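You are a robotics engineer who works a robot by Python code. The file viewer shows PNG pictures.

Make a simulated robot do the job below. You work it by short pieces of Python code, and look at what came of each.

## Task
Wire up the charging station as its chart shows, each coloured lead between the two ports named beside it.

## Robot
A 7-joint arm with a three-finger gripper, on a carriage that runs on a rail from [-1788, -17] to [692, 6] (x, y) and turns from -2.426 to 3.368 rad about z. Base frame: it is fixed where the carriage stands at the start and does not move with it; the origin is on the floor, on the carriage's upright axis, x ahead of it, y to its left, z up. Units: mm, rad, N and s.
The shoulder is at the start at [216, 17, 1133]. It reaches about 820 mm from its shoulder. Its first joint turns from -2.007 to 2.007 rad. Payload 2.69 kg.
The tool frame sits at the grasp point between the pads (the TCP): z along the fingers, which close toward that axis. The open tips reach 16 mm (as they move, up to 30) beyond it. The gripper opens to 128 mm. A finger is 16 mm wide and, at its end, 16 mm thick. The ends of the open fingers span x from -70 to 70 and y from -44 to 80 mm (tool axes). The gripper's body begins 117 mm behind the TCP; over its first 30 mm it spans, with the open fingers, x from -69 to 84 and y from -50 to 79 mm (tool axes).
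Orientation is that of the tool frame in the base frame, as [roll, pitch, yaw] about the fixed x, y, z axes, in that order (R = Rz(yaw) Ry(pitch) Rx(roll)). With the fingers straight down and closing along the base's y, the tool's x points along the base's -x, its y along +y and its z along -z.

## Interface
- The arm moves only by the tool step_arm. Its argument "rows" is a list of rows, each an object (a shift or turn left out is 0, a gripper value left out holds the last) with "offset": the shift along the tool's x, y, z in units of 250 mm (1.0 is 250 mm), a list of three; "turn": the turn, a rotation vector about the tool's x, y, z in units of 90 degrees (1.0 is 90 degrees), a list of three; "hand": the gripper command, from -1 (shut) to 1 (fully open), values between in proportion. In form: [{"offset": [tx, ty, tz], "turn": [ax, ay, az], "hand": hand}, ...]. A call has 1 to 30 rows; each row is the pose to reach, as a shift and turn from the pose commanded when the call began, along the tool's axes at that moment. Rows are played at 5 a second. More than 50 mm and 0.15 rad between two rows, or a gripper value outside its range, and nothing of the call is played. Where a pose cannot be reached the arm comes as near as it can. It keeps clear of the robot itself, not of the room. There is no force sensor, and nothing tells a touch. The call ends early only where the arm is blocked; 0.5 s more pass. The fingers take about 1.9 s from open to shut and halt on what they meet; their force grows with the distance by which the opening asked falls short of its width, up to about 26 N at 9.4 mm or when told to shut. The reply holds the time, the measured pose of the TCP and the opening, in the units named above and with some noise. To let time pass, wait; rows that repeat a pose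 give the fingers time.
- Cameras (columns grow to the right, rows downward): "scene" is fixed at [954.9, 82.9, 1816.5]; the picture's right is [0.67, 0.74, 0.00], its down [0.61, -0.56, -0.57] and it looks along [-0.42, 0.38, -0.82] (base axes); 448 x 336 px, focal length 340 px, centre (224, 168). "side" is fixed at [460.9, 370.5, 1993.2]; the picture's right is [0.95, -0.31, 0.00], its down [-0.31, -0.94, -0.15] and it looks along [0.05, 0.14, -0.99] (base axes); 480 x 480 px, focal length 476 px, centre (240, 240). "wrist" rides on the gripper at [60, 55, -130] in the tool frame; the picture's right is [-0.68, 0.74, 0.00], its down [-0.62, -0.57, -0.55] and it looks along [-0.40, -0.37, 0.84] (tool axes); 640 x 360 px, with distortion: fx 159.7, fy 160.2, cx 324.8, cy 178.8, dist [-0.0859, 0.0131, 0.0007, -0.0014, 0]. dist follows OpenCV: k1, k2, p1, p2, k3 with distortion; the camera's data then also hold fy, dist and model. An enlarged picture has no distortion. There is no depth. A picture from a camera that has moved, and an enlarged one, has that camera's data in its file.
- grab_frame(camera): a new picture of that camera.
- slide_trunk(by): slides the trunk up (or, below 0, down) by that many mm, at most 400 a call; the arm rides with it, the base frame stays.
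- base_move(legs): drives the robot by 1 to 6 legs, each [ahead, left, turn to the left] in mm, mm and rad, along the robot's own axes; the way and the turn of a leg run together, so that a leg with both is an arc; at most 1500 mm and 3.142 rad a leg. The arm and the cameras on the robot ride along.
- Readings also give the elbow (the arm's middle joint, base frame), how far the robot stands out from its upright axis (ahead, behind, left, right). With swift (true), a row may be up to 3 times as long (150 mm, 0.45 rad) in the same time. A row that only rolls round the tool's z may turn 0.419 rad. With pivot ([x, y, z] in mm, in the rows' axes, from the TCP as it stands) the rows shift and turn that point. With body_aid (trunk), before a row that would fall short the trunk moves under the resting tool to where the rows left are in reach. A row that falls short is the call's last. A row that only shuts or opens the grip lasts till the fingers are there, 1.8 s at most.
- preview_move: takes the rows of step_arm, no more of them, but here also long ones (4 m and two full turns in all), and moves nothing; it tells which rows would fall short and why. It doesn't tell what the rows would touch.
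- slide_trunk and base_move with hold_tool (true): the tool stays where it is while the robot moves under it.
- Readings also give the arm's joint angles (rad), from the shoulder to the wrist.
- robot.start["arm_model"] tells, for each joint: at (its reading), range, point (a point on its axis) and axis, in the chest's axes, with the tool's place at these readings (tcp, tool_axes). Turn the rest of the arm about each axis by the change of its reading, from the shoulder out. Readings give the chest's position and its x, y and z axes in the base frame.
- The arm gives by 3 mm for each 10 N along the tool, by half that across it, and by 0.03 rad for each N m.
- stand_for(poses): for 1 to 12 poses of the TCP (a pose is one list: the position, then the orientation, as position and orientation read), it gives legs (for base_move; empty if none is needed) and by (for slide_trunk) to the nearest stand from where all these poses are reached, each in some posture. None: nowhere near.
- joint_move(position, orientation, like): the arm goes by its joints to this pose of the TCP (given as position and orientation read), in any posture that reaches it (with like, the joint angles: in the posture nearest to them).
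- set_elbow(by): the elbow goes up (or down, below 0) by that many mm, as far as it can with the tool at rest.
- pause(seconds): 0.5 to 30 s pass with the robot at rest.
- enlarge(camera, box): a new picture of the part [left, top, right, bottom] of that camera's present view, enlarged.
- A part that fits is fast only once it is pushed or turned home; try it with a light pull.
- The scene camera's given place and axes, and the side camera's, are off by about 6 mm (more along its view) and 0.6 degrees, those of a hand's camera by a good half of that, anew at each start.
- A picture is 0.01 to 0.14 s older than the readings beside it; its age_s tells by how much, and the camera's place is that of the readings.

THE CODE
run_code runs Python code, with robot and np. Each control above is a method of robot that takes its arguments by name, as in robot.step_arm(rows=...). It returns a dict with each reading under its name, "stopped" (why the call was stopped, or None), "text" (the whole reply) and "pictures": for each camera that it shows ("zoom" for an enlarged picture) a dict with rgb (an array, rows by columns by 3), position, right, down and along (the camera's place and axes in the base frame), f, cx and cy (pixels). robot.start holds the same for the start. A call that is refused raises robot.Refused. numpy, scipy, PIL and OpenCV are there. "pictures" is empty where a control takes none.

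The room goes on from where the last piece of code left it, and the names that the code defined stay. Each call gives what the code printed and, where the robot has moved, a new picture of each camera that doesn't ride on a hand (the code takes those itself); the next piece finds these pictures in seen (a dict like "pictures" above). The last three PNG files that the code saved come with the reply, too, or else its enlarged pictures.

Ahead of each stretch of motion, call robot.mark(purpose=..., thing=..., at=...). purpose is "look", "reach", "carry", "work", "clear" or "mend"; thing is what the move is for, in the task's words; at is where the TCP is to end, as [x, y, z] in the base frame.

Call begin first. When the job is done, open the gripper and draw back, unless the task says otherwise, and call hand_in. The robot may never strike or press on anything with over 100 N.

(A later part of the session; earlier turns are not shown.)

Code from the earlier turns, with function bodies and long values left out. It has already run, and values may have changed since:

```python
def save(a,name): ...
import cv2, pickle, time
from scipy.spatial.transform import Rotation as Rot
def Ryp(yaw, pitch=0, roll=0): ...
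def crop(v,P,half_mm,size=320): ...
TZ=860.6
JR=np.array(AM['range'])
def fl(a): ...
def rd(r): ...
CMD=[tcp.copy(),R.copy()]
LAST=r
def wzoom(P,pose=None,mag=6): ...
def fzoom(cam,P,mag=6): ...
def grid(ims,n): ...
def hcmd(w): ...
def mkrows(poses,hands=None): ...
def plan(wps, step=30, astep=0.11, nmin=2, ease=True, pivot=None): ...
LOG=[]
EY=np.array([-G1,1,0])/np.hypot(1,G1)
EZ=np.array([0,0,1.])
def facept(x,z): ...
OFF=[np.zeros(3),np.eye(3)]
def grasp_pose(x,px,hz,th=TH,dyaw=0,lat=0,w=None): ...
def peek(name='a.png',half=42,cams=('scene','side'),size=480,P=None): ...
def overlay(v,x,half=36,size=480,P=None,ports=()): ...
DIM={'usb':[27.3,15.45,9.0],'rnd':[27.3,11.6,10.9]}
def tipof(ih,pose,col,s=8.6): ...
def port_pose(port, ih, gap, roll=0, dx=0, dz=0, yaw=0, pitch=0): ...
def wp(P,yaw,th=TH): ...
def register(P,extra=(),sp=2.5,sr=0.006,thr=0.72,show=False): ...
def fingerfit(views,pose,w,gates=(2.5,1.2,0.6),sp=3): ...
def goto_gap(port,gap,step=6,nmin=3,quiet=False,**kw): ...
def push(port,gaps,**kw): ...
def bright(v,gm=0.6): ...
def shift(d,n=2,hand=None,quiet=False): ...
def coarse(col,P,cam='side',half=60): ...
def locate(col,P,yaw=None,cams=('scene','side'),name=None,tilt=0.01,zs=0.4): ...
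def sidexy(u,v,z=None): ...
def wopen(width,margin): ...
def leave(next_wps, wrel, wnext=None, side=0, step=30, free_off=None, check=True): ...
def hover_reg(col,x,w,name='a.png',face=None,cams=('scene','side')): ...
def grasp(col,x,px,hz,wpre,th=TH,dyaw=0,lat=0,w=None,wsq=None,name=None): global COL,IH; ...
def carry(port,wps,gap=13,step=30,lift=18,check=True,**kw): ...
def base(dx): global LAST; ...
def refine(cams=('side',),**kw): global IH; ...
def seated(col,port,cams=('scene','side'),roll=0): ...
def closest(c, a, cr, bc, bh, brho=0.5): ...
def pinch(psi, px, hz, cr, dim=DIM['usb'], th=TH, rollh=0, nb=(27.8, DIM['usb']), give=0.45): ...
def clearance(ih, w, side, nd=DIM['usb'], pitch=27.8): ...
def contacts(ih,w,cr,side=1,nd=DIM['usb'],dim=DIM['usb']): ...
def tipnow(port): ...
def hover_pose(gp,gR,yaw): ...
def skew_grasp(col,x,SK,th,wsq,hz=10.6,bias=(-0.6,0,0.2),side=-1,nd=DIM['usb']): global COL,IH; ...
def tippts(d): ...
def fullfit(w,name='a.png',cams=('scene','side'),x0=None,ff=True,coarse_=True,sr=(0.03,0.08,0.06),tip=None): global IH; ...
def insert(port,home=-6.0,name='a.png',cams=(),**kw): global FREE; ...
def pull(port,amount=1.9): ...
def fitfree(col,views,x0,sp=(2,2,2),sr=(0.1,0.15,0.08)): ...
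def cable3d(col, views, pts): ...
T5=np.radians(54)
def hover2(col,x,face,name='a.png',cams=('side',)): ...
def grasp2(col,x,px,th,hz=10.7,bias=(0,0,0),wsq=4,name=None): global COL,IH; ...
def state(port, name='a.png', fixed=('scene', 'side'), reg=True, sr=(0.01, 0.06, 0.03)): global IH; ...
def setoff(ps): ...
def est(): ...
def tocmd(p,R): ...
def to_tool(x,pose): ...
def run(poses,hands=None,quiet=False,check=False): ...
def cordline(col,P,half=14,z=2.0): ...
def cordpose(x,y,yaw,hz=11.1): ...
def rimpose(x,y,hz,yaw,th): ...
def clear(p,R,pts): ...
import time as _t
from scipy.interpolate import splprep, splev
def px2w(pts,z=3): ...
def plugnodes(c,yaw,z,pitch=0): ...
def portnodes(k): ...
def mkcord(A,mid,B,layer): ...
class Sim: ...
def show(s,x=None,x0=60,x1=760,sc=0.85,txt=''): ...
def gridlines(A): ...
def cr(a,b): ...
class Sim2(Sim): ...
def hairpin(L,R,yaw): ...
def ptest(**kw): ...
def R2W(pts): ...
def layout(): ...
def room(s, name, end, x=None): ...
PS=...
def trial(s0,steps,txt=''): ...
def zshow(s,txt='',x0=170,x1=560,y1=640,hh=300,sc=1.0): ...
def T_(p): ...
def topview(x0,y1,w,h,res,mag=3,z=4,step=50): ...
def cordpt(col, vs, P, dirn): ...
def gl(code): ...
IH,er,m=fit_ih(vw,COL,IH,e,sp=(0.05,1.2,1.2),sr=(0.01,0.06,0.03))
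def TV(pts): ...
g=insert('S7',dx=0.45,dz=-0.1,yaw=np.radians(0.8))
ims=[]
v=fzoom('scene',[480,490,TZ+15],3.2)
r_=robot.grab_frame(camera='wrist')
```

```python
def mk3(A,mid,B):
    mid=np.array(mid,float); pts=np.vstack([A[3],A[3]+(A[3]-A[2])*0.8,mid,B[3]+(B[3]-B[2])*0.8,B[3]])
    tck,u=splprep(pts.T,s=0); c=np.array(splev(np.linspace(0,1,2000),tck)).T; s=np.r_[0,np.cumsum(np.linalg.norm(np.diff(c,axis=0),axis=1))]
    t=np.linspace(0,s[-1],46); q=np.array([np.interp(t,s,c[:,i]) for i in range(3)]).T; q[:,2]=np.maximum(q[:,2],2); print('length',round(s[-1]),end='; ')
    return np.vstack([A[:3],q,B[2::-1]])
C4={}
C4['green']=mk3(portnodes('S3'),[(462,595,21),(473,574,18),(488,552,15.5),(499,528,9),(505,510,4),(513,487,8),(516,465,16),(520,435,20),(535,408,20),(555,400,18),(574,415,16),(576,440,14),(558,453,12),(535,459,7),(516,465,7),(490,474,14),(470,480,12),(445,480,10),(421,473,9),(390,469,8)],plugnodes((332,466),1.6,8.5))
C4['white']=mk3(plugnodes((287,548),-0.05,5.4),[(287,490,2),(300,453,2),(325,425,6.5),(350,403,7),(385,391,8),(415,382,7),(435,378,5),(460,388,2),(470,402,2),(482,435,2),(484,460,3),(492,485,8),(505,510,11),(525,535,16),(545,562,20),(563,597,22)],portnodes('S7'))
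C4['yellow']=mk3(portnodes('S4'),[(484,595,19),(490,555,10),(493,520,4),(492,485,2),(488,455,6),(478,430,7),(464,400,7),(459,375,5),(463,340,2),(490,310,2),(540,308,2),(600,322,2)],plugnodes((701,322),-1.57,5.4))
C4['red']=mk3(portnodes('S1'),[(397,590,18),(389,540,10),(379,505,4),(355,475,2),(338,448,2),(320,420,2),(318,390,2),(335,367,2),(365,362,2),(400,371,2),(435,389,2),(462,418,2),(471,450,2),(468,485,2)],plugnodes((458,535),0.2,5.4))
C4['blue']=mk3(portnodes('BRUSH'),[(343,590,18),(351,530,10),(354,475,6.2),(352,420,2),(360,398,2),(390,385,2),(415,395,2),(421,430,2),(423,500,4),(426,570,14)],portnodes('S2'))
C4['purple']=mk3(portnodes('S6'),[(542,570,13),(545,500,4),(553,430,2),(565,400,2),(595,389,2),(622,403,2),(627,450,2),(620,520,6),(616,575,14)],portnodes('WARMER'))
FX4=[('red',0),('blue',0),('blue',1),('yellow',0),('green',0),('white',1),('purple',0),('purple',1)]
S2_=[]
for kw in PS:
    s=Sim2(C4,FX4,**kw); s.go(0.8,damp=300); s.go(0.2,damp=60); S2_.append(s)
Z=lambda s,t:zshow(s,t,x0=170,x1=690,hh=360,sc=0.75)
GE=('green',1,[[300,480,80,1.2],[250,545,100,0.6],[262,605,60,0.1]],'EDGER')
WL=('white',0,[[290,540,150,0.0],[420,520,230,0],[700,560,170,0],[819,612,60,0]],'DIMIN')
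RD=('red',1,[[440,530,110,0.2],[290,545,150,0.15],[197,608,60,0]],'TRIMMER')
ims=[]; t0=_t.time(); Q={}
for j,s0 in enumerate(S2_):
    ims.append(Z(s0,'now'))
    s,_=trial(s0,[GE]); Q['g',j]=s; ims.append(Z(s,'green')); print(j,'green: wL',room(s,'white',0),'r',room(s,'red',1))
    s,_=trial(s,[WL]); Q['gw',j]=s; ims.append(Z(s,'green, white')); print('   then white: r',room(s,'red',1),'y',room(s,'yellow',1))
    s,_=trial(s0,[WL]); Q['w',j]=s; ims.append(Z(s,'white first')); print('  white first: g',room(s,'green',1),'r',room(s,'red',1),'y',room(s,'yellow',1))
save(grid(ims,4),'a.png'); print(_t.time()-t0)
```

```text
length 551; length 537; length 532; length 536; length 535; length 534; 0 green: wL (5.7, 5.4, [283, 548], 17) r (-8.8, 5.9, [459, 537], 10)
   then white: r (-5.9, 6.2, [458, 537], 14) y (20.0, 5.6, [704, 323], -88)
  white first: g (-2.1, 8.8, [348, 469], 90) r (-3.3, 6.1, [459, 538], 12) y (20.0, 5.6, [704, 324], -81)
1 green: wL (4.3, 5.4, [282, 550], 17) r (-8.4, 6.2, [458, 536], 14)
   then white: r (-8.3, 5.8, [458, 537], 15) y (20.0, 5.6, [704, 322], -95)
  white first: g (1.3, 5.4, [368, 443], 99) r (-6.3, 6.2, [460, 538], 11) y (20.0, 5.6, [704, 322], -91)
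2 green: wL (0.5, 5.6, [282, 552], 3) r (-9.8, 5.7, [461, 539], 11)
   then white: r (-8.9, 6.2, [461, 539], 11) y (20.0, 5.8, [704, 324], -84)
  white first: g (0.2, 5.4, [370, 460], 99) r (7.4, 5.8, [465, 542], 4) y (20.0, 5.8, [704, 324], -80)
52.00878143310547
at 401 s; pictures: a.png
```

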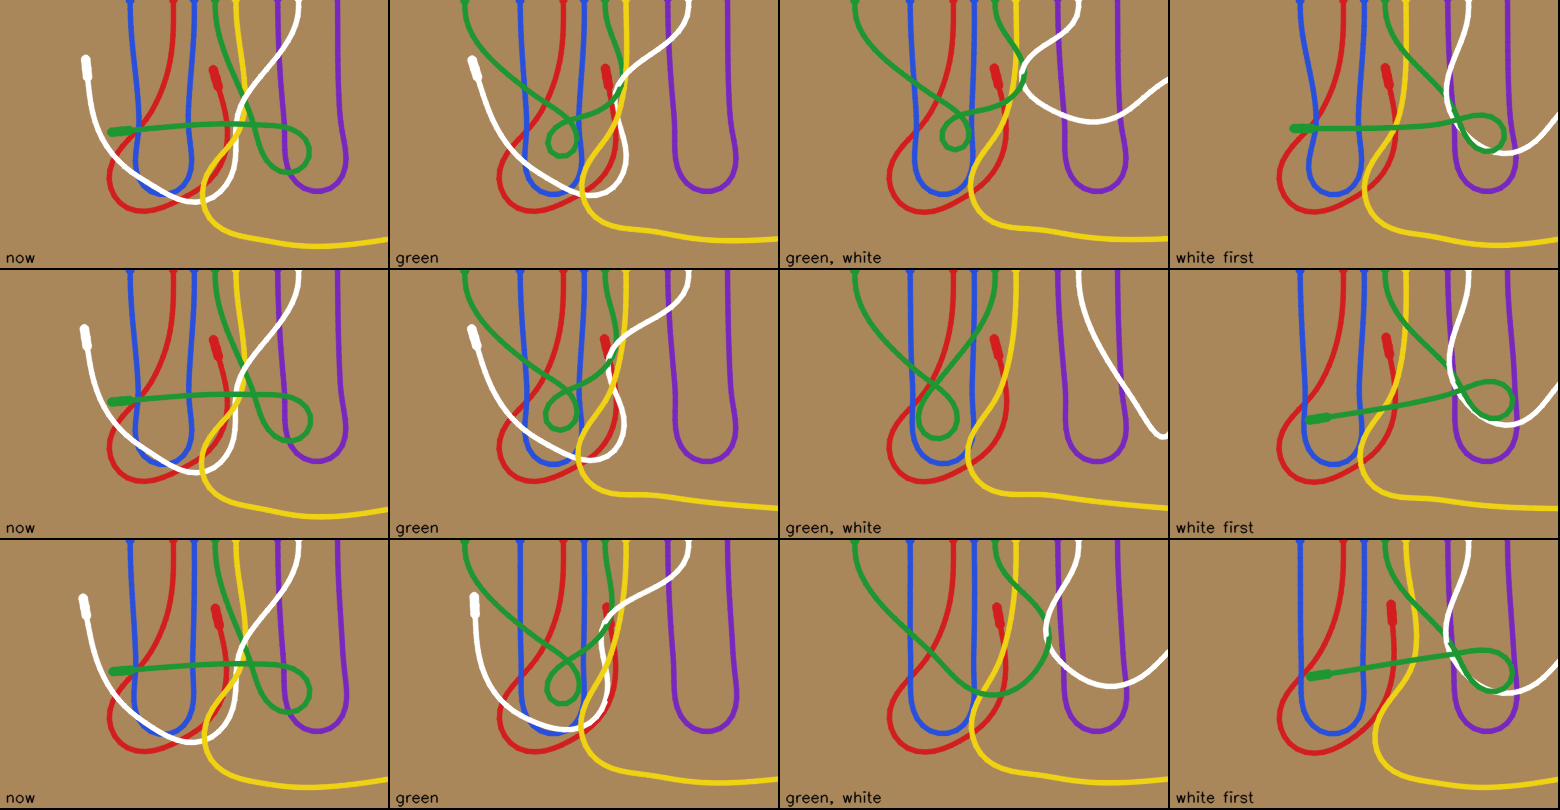

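```python
register(facept(340,886),sp=3); e=est(); fv=[fzoom(c,e[0]+e[1]@[0,0,20]) for c in ('scene','side')]
y,m=fingerfit(fv,e,LAST['grip_width'],sp=0.9); setoff([e[0]+y,e[1]]); print('fingers',y,m,OFF[0])
e=est(); x0=np.r_[332,466,TZ+6,1.6,-0.05,0,DIM['usb']]
vs=[wzoom(x0[:3],e),fzoom('side',x0[:3])]
xG=fitfree('green',vs,x0,sp=(3,3,2),sr=(0.1,0.15,0.15)); print(xG[2]-TZ)
save(grid([overlay(v,xG,36,520,P=xG[:3]) for v in vs],2),'a.png')
vs2=[vs[1],vs[0]]
for y_ in (440,448,456,476,484,492): print(y_,'red',cordpt('red',vs2,[338+(y_-448)*0.6,y_,TZ+3],[1,0,0]),'blue',cordpt('blue',vs2,[353,y_,TZ+4],[1,0,0]))
print([ (round(l[0]),l[5]) for l in LOG][-3:]); 
import linecache
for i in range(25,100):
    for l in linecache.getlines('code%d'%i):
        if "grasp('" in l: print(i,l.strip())
```

```text
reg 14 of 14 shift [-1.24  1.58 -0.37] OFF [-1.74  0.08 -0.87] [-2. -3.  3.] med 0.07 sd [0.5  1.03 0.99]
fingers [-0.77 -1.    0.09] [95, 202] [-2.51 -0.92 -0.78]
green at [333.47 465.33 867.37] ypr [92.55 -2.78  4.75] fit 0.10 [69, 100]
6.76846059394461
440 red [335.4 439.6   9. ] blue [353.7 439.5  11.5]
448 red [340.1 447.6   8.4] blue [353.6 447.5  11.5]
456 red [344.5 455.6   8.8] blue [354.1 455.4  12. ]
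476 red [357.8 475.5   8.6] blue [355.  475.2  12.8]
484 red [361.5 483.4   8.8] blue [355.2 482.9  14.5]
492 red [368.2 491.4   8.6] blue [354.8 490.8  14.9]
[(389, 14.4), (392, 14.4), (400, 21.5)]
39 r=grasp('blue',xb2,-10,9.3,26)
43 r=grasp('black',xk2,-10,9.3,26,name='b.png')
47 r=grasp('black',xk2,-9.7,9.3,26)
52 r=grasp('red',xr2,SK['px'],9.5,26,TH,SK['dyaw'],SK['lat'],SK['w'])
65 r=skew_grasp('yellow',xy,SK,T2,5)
at 401 s; pictures: a.png
```

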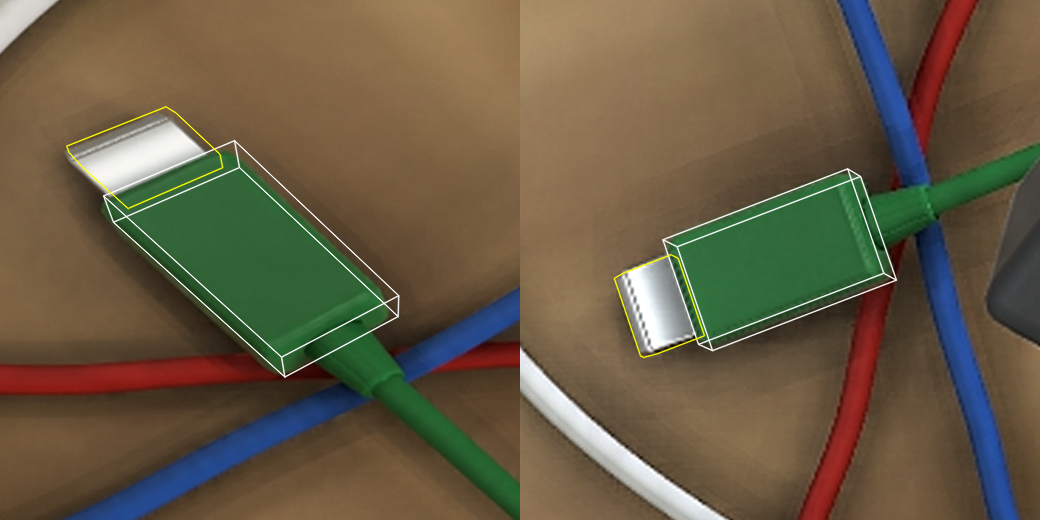

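```python
gp,gR=grasp_pose(xG,-10,13.8,T5); hp,hR=hover_pose(gp,gR,0); print(gp,hp)
robot.mark(purpose='reach',thing='green lead, plug for EDGER IN',at=fl(gp))
OFF[0]=np.array([-0.5,-0.5,-0.8])
ps=plan([wp([395,490,TZ+95],0.95,np.radians(55)),wp([366,460,TZ+58],1.52,T5),tocmd(hp,hR)],step=26)
t=robot.preview_move(rows=mkrows(ps+[tocmd(gp,gR)]))['text']; print(t,len(ps))
if 'every row' in t:
    r=run(ps,[hcmd(26)]*len(ps)); time.sleep(0.4); print('reading-CMD',rd(r)[0]-CMD[0])
    vs=peek('b.png',half=60)
    r_=robot.grab_frame(camera='wrist'); save(cv2.resize(r_['pictures']['wrist']['rgb'],(1280,720),interpolation=cv2.INTER_CUBIC),'c.png')
```

```text
[355.91 466.33 894.68] [371.17 457.55 919.45]
every row is in reach 14
t 403.8 err [-0.27  0.45 -2.15] mrad [0. 1. 6.] w 25.9 q [-0.506, -0.394, 1.314, 0.881, -1.794, -2.039, 2.916]
reading-CMD [-0.27  0.45 -2.15]
at 404 s; pictures: scene, side, b.png, c.png
```

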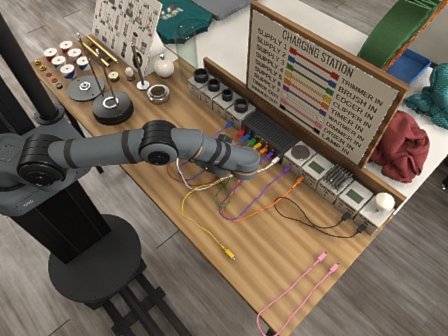

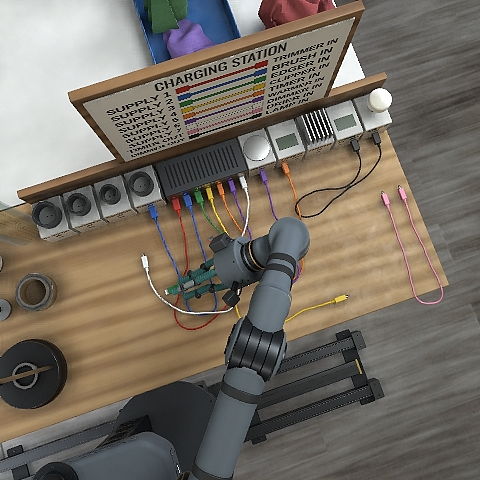

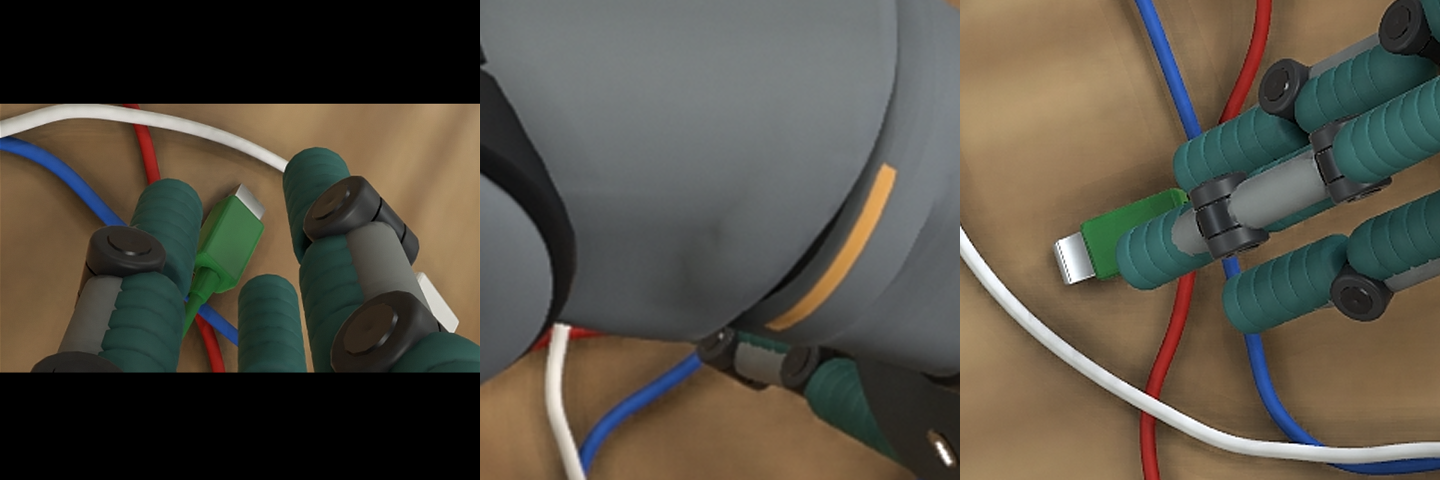

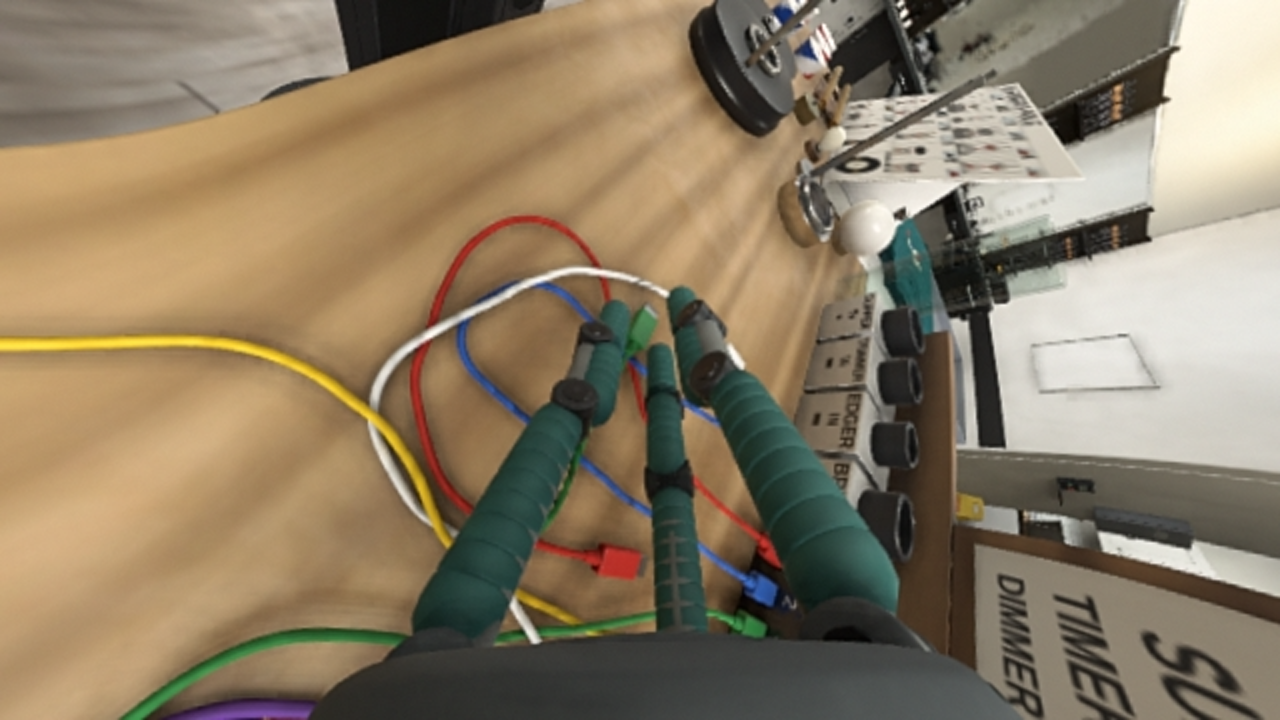

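```python
print(JR[5])
try: register(facept(265,886),sp=3)
except Exception as ex: print('reg',repr(ex))
e=est(); fv=[fzoom('side',xG[:3])]
y,m=fingerfit(fv,e,LAST['grip_width'],sp=0.9); setoff([e[0]+y,e[1]]); print('fingers',y,m,OFF[0]); e=est()
x0=xG.copy(); x0[2]=TZ+7.5; x0[4]=-0.15; x0[5]=0
vs=[wzoom(x0[:3],e)]+fv
x2=fitfree('green',vs,x0,sp=(2,2,2),sr=(0.1,0.15,0.15)); print(x2[2]-TZ)
save(grid([overlay(v,x2,36,520,P=x2[:3]) for v in vs],2),'a.png')
Rp=Ryp(*x2[3:6]); print('corners z',sorted([round((x2[:3]+Rp@(np.array([a_,b_,-1])*x2[6:]/2))[2]-TZ,1) for a_ in (1,-1) for b_ in (1,-1)]),'tip low',(x2[:3]+tippts(x2[6:])@Rp.T)[:,2].min()-TZ,'boot end',(x2[:3]-Rp[:,0]*22)[2]-TZ)
vs2=[vs[1],vs[0]]
for y_ in (425,432,440,448,476,484,492): print(y_,'red',cordpt('red',vs2,[338+(y_-448)*0.6,y_,TZ+3],[1,0,0]),'blue',cordpt('blue',vs2,[353,y_,TZ+4],[1,0,0]))
```

```text
[-2.86  2.86]
reg 20 of 20 shift [ 1.13 -2.25  1.67] OFF [ 0.63 -2.75  0.87] [-5. -1.  3.] med 0.10 sd [0.32 1.15 1.03]
fingers [-0.17  1.33 -0.13] [143] [ 0.46 -1.42  0.74]
green at [333.43 465.77 867.96] ypr [92.05 -8.09 -6.48] fit 0.08 [59, 60]
7.363138630929257
corners z [np.float64(0.2), np.float64(1.9), np.float64(4.0), np.float64(5.7)] tip low 1.6007022029190239 boot end 10.45928712428929
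425 red [325.1 424.9   4.9] blue [352.3 425.    4.3]
432 red [328.4 432.    3.8] blue [352.6 432.    4.2]
440 red None blue None
448 red None blue None
476 red None blue None
484 red None blue None
492 red None blue None
at 404 s; pictures: a.png
```

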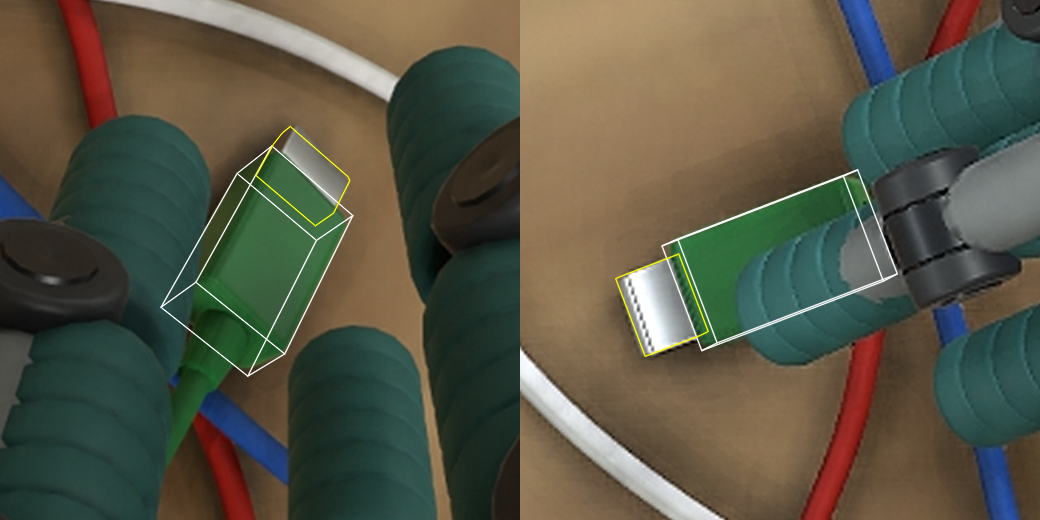

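```python
OFF[0]=OFF[0]+[0,-0.4,0]
r=grasp('green',x2,-10,13.1,26,th=T5,name='a.png')
print(rd(r)[0]-CMD[0]); contacts(IH,r['grip_width'],0.6,side=1)
vs=peek('b.png',half=36,cams=('side',))
```

```text
t 405.5 err [-0.62 -1.3  -0.64] mrad [-1.  1.  9.] w 19.2 q [-0.513, -0.421, 1.368, 0.876, -1.817, -1.95, 2.861]
expected width 19.1
inhand rel PIN [-0.01 10.49 -4.91] ypr [ 0.41 -2.45 -5.61] fit 0.12 [55]
[-0.62 -1.3  -0.64]
  cr 0.6 R centre [ 15.56 -10.72   3.12] dist -0.43 at [ 7.72 -4.28  0.06] n [-1.  0.  0.] to neighbour -1.50
  cr 0.6 L centre [-14.78 -10.5    6.11] dist -0.76 at [-7.72 -6.65  3.68] n [ 1.   -0.   -0.08] to neighbour 26.94
at 406 s; pictures: scene, side, a.png, b.png
```

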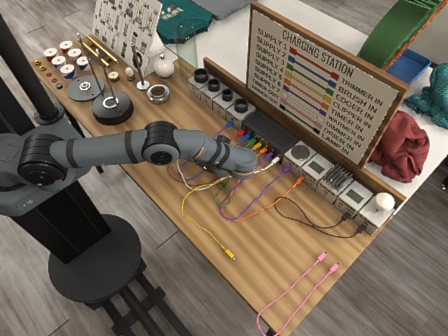

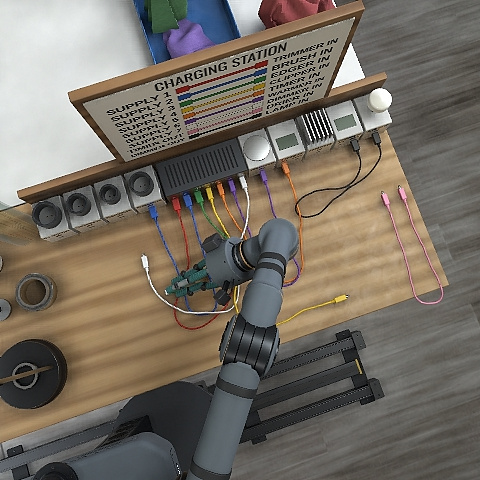

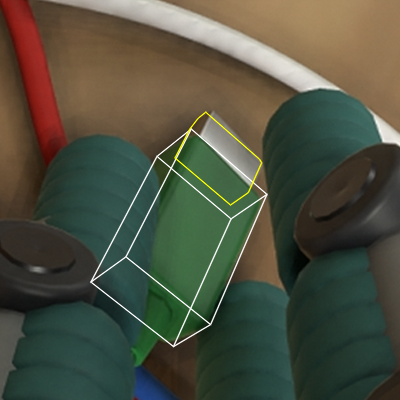

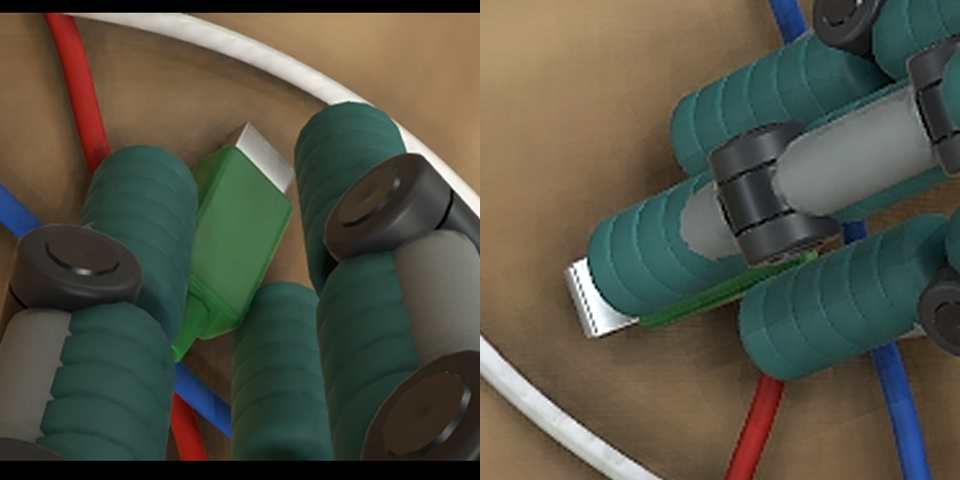

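```python
tp,tR=port_pose('EDGER',IH,14)
robot.mark(purpose='carry',thing='green lead, plug to EDGER IN',at=fl(tp))
OFF[0]=np.array([0.3,-1.5,0.0]); OFF[1]=Rot.from_rotvec([-0.001,-0.002,0.005]).as_matrix()
r=carry('EDGER',[wp([315,480,TZ+82],1.2,np.radians(57)),wp([268,540,TZ+100],0.55,np.radians(61)),wp([266,597,TZ+62],0.08,np.radians(63))],gap=14,step=28)
if r: d=state('EDGER',sr=(0.02,0.08,0.08)); save(topview(190,660,430,400,0.45,mag=1.8),'b.png')
```

```text
t 411.0 err [-2.88 -0.61 -1.81] mrad [-5. -7.  3.] w 19.2 q [-0.11, -1.541, 1.093, 1.894, 0.349, -1.133, 1.976]
reg 11 of 11 shift [-1.41 -1.79 -1.64] OFF [-1.11 -3.29 -1.64] [-4. -5.  8.] med 0.11 sd [0.25 0.35 0.38]
inhand rel PIN [-0.   10.66 -4.87] ypr [-0.09 -1.16 -4.67] fit 0.08 [52]
tip-port: side -1.23 up -1.29; body gap 15.69; ypr [-0.48  1.05  0.77]
at 413 s; pictures: scene, side, a.png, b.png
```

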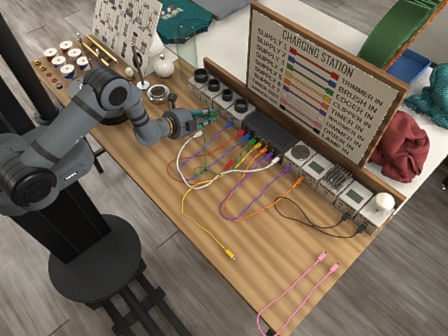

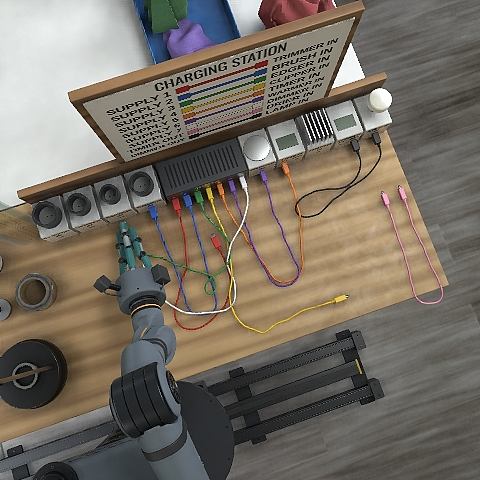

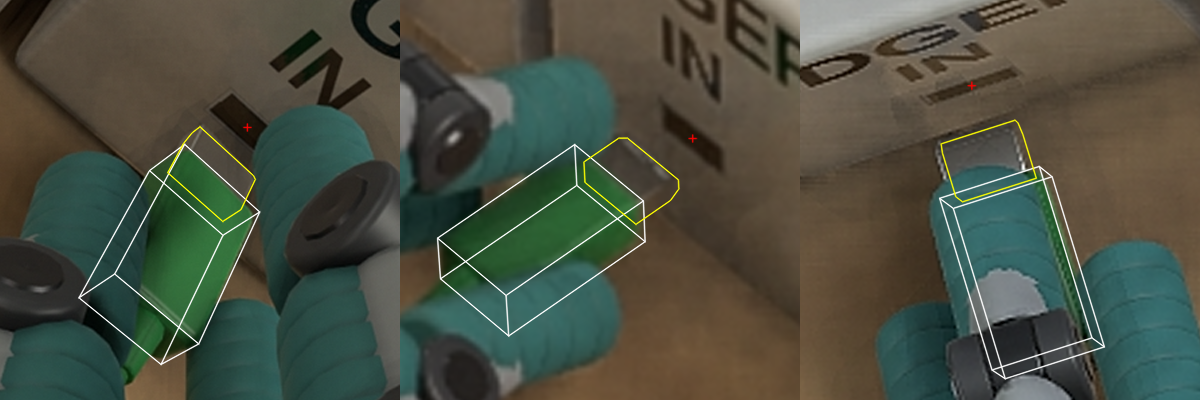

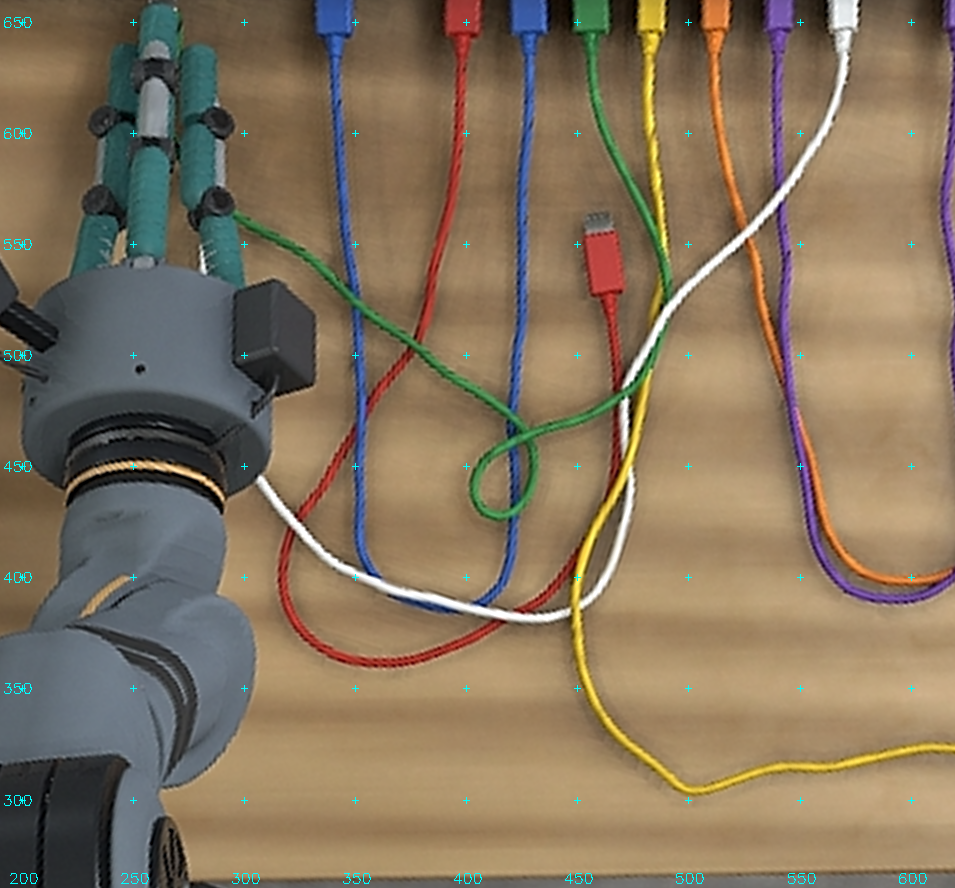

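```python
xx=fullfit(LAST['grip_width'],ff=False,coarse_=False,name=None); tipnow('EDGER')
g=insert('EDGER',dx=0.3,dz=0.3)
print('gap',g)
if g is not False and g<0.9:
    pull('EDGER'); state('EDGER',name='b.png',reg=False,sr=(0.02,0.1,0.05))
```

```text
inhand rel PIN [-0.17 10.37 -4.7 ] ypr [ 0.87  0.4  -4.11] fit 0.12 [52, 38, 3] world [267.64 635.14 884.52] [1.01 2.7  1.31]
tip: side -1.69 up -0.47 gap 16.01
t 416.6 err [-2.19 -3.65  0.12] mrad [-7. -3.  4.] w 19.2 q [-0.169, -1.484, 1.052, 1.878, 0.333, -1.005, 1.909]
reg 11 of 11 shift [ 0.02 -3.59  0.8 ] OFF [-1.08 -6.89 -0.84] [-6. -0.  5.] med 0.07 sd [0.22 0.32 0.35]
inhand rel PIN [-0.   10.73 -4.82] ypr [ 0.25 -1.64 -3.49] fit 0.06 [52]
tip-port: side 0.62 up 0.09; body gap 6.29; ypr [-0.61 -2.17  0.9 ]
t 419.0 err [-1.89 -8.15 -1.18] mrad [-13.  -7.   3.] w 19.2 q [-0.185, -1.464, 1.056, 1.857, 0.321, -0.979, 1.899]
reg 8 of 8 shift [ 0.15 -0.32 -0.64] OFF [-0.91 -9.9  -1.48] [-8.  0.  7.] med 0.05 sd [0.23 0.34 0.35]
inhand rel PIN [ 0.   10.61 -4.4 ] ypr [ 0.03 -0.92 -2.8 ] fit 0.07 [52]
tip-port: side 0.81 up 0.05; body gap 0.46; ypr [-0.78 -1.57  1.62]
gap 0.4583761228798231
t 421.7 err [-1.29  2.06 -2.58] mrad [-2. -6.  3.] w 19.2 q [-0.176, -1.477, 1.061, 1.859, 0.332, -1.0, 1.904]
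reg 8 of 8 shift [-0.04  0.31 -0.17] OFF [-1.04 -1.08 -1.64] [-7. -1.  6.] med 0.07 sd [0.2  0.39 0.38]
hand came back -0.31 mm under the pull
inhand rel PIN [-0.   10.75 -4.52] ypr [-0.08 -1.06 -2.34] fit 0.04 [52]
tip-port: side 0.89 up -0.26; body gap -0.00; ypr [-0.94 -1.68  1.99]
at 423 s; pictures: scene, side, a.png, b.png
```

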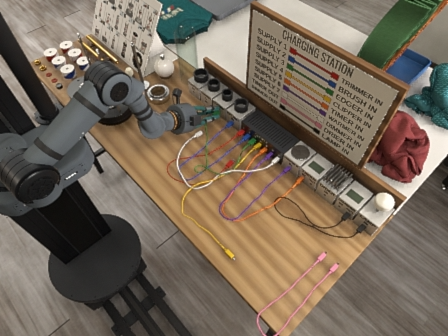

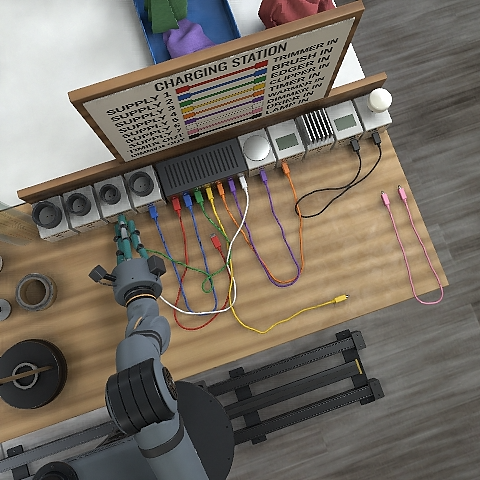

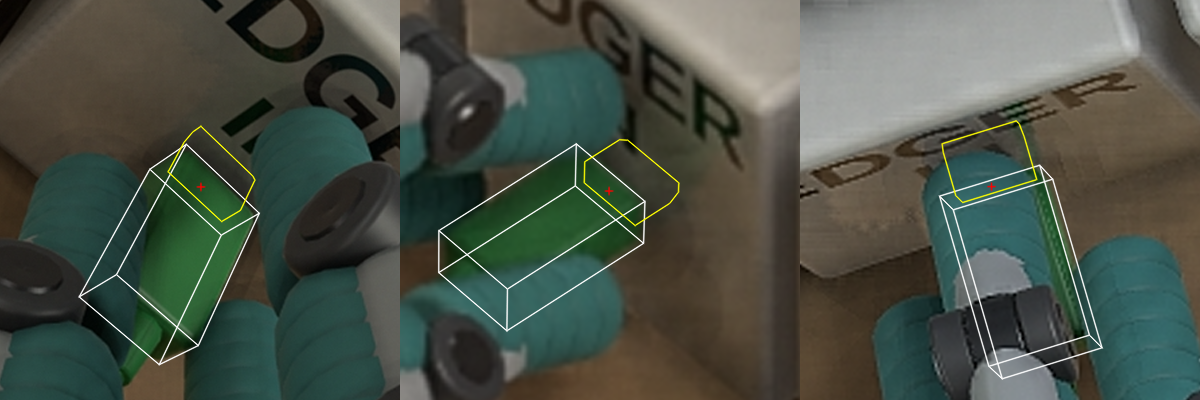

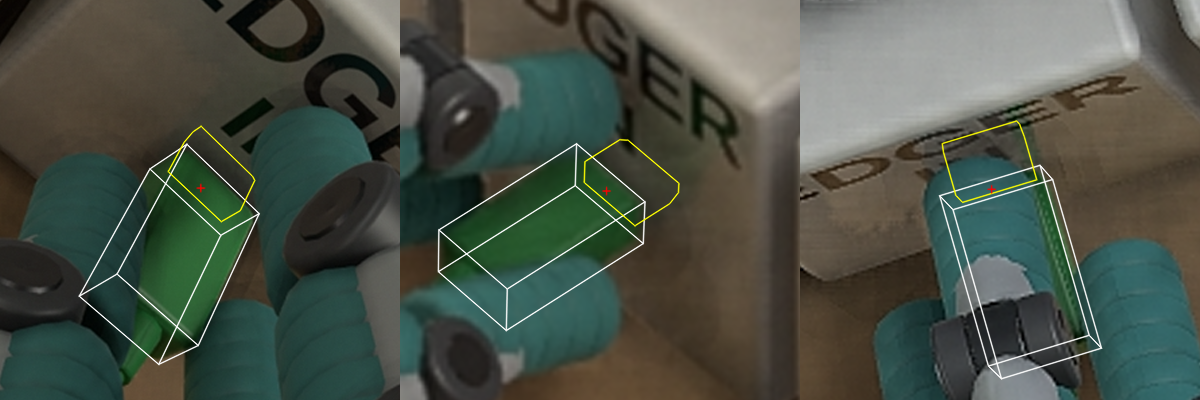

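```python
v=fzoom('scene',[285,548,TZ+5],6); e=est(); vw=wzoom(np.array([285,548,TZ+5]),e,3)
save(grid([crop(v,np.array([285,548,TZ+5]),60,520)['rgb'],crop(vw,np.array([285,548,TZ+5]),60,520)['rgb']],2),'b.png')
o=coarse('white',np.array([284,548,TZ+5.4]),'scene'); print(o[:3])
xL=locate('white',o[0][1],yaw=o[0][2],cams=('scene',),name='a.png',zs=0.02)
```

```text
[(np.float64(4.220180789400923), array([288.17, 547.33]), np.float64(0.046797820196023285)), (np.float64(51.51120194460423), array([234.22, 534.77]), np.float64(-2.6583404761191503))]
white at [287.27 548.49 866.05] ypr [-2.3  -0.07  0.08] fit 0.06 [87]
at 426 s; pictures: b.png, a.png
```

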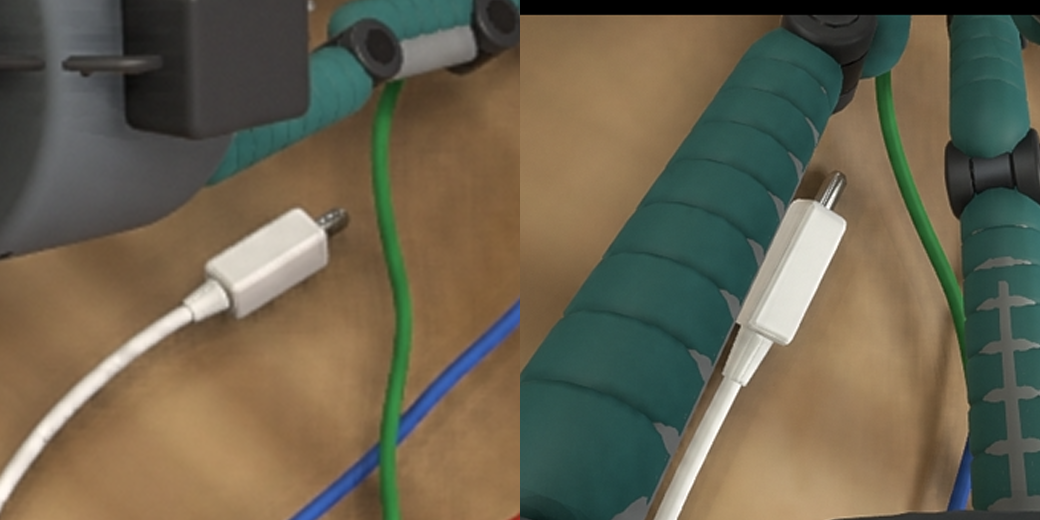

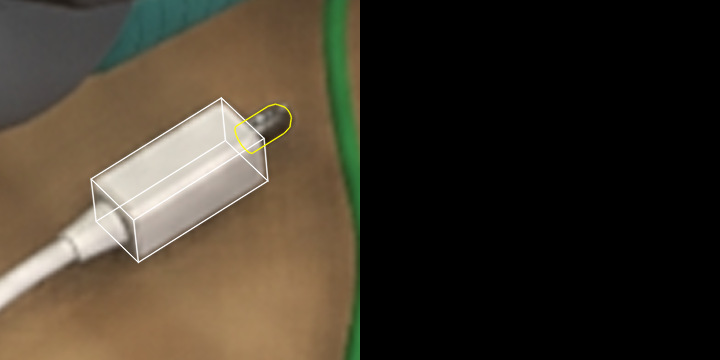

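```python
gp,gR=grasp_pose(xL,-12.7,10.7,T5,w=10.6); hp,hR=hover_pose(gp,gR,0); print(gp,hp)
OFF[0]=np.array([0.0,-2.5,-0.5]); OFF[1]=Rot.from_rotvec([-0.002,-0.003,0.005]).as_matrix()
wps=[wp([272,565,TZ+60],-0.02,np.radians(57)),tocmd(hp,hR)]
ps=plan([(CMD[0]+EZ*36-EY*24,CMD[1])]+wps+[tocmd(gp,gR)],step=24)
t=robot.preview_move(rows=mkrows(ps))['text']; print(t)
if 'every row' in t:
    robot.mark(purpose='reach',thing='white lead, plug for DIMMER IN',at=fl(gp))
    r=leave(wps,26,22,step=24); time.sleep(0.3); print('reading-CMD',rd(r)[0]-CMD[0])
    x2=hover2('white',xL,facept(300,886),name='a.png',cams=('scene','side')); print(OFF[0],x2[:3]-xL[:3])
    seated('green','EDGER'); seated('white','S7'); seated('green','S3')
```

```text
[286.23 522.53 890.44] [276.19 508.06 915.21]
every row is in reach
t 430.6 err [-1.29 -1.56 -1.61] mrad [ 0. -2.  0.] w 22.1 q [0.003, -1.733, 0.869, 2.238, 0.501, -1.065, 1.848]
reading-CMD [-1.29 -1.56 -1.61]
reg 14 of 14 shift [-0.13 -1.2   0.07] OFF [-0.13 -3.7  -0.43] [-3. -1.  4.] med 0.08 sd [0.6  0.33 0.85]
fingers [-0.78  0.19 -0.43] [97, 159]
white at [287.24 548.21 866.1 ] ypr [-2.51 -0.66 -0.44] fit 0.09 [74, 78, 85]
[-0.92 -3.51 -0.86] [-0.02 -0.28  0.05]
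EDGER green front: side -0.30 up -0.35 gap -0.24 ypr [0.32 0.8  4.44] fit 0.11 [97, 99]
S7 white front: side 0.07 up -0.20 gap -0.01 ypr [-0.3   2.48  1.68] fit 0.10 [92, 89]
S3 green front: side -0.07 up -0.16 gap -0.43 ypr [ 0.04  1.15 -4.56] fit 0.08 [78, 81]
at 431 s; pictures: scene, side, a.png
```

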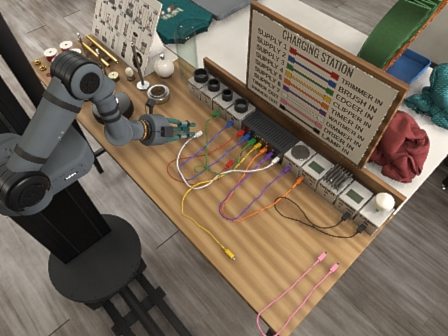

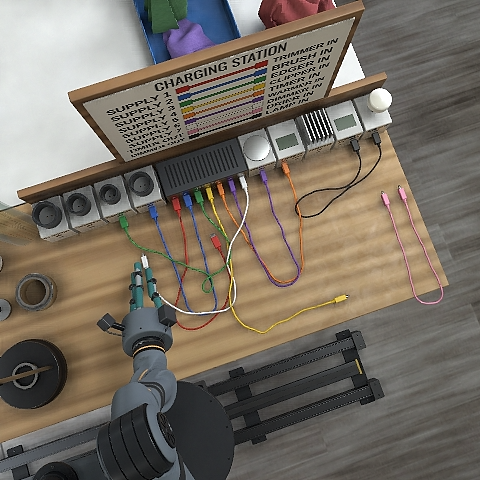

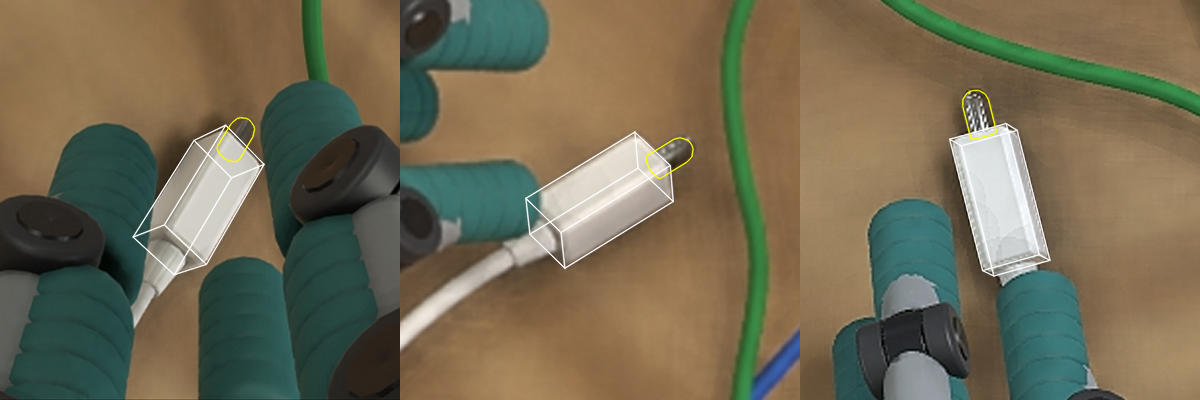

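```python
r=grasp2('white',x2,-12.7,T5,bias=(-0.4,0.3,0.1),name='a.png')
print(rd(r)[0]-CMD[0],clearance(IH,14.5,1,pitch=34))
ims=[]; t0=_t.time()
pw={'a':[[300,535,110,0.0],[450,520,150,0],[700,560,140,0]],'b':[[290,535,150,0.0],[380,520,220,0],[580,530,220,0],[760,570,140,0]],'c':[[300,530,130,0.0],[420,480,180,0],[620,480,180,0],[780,560,120,0]]}
for k,w in pw.items():
    for j in range(3):
        s,_=trial(Q['g',j],[('white',0,w+[[819,612,60,0]],'DIMIN')]); Q[k,j]=s; ims.append(zshow(s,k+str(j),x0=230,x1=860,hh=360,sc=0.75)); print(k,j,'r',room(s,'red',1),'y',room(s,'yellow',1))
save(grid(ims,3),'b.png'); print(_t.time()-t0)
```

```text
t 432.3 err [-2.22 -0.06 -0.94] mrad [2. 1. 6.] w 14.7 q [-0.007, -1.677, 0.965, 2.15, 0.456, -1.075, 1.855]
inhand rel PIN [-0.   13.45 -2.78] ypr [ 0.69  6.87 -0.02] fit 0.04 [35]
[-2.22 -0.06 -0.94] (np.float64(5.17), np.float64(2.9))
a 0 r (-5.8, 6.0, [459, 538], 10) y (20.0, 5.6, [704, 323], -87)
a 1 r (-8.5, 5.8, [459, 537], 14) y (20.0, 5.6, [704, 322], -94)
a 2 r (-9.2, 6.2, [461, 539], 11) y (20.0, 5.8, [704, 324], -85)
b 0 r (-5.9, 6.2, [458, 537], 14) y (20.0, 5.6, [704, 323], -88)
b 1 r (-8.0, 6.0, [458, 536], 15) y (20.0, 5.6, [704, 322], -95)
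b 2 r (-8.9, 6.2, [461, 539], 11) y (20.0, 5.8, [704, 324], -84)
c 0 r (-5.8, 6.0, [460, 539], 6) y (20.0, 5.6, [704, 323], -87)
c 1 r (-8.3, 6.0, [459, 537], 14) y (20.0, 5.6, [704, 322], -95)
c 2 r (-8.9, 6.2, [461, 539], 11) y (20.0, 5.8, [704, 324], -85)
60.44541883468628
at 433 s; pictures: scene, side, a.png, b.png
```

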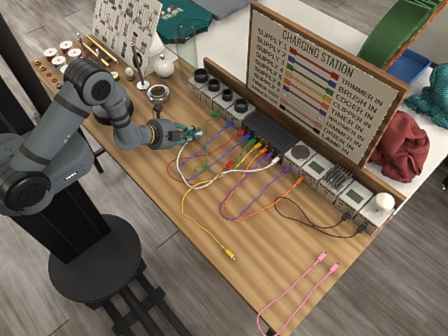

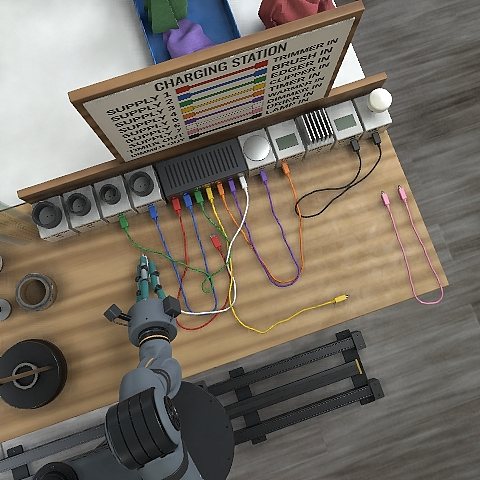

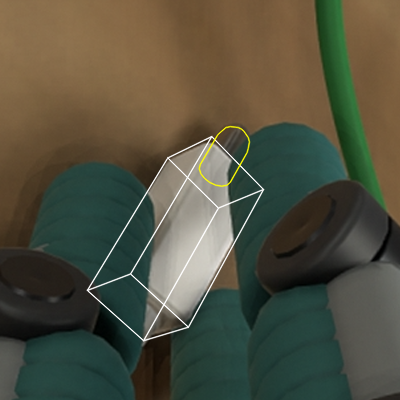

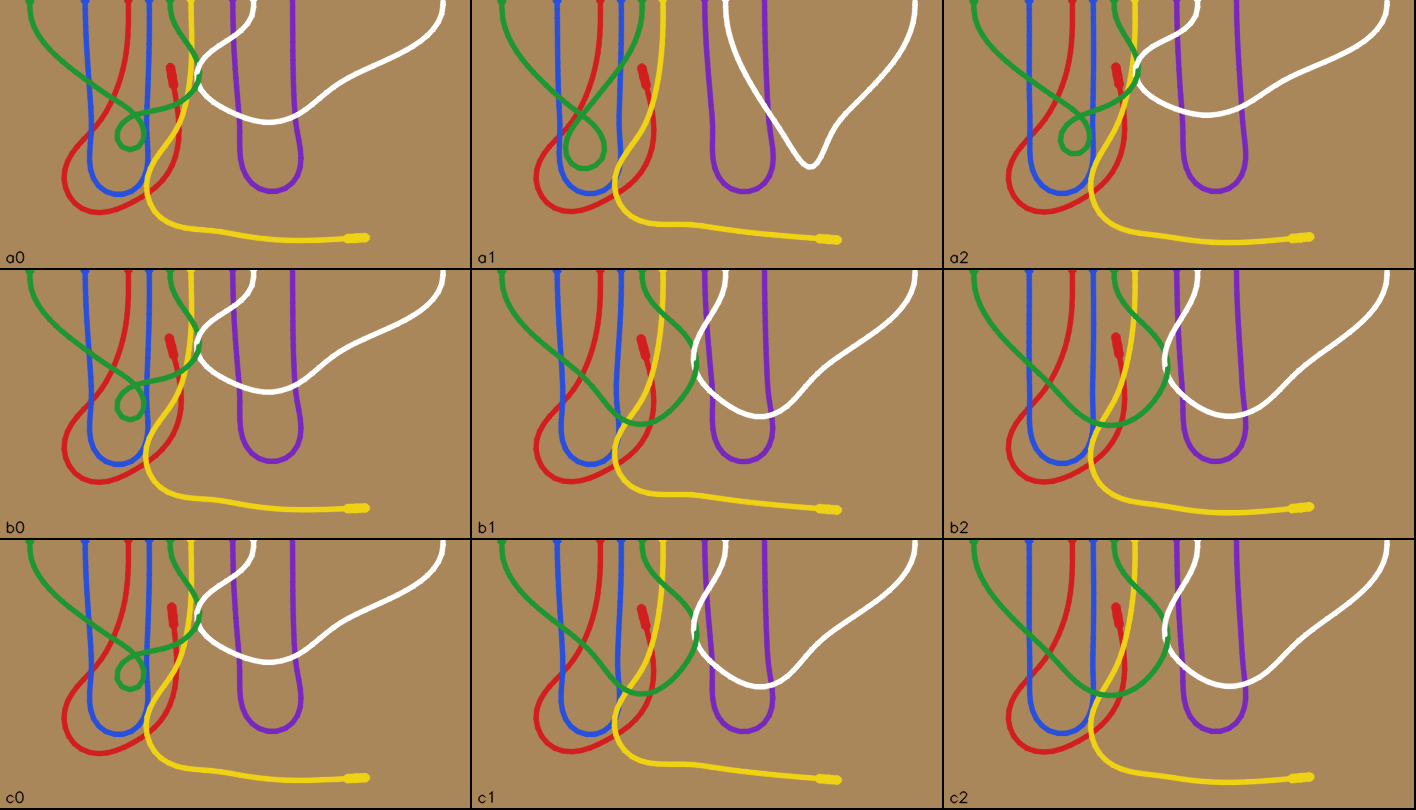

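```python
tp,tR=port_pose('DIMIN',IH,14)
robot.mark(purpose='carry',thing='white lead, plug to DIMMER IN',at=fl(tp))
p,R=CMD[0].copy(),CMD[1].copy()
ps=plan([(p+EZ*16-EY*5,R),wp([300,528,TZ+125],-0.02,np.radians(57)),wp([400,505,TZ+190],0.0,np.radians(61))],step=28)
t=robot.preview_move(rows=mkrows(ps))['text']; print(t,len(ps))
if 'every row' in t:
    run(ps); time.sleep(0.3); save(topview(190,660,630,400,0.6,mag=1.4),'a.png')
    r=base(210)
    print(r['joint angles'],r['grip_width']); save(topview(190,660,630,400,0.6,mag=1.4),'b.png')
```

```text
every row is in reach 11
t 435.5 err [-2.12  0.57 -1.  ] mrad [-6. -6.  6.] w 14.4 q [0.145, -1.393, 0.424, 2.262, -0.279, -0.742, 1.988]
base [301.5    3.9    0.01] read-pred [ 0.26 -1.75 -2.6 ] t 438.6
[0.143, -1.395, 0.428, 2.26, -0.276, -0.744, 1.986] 14.4
at 439 s; pictures: scene, side, a.png, b.png
```

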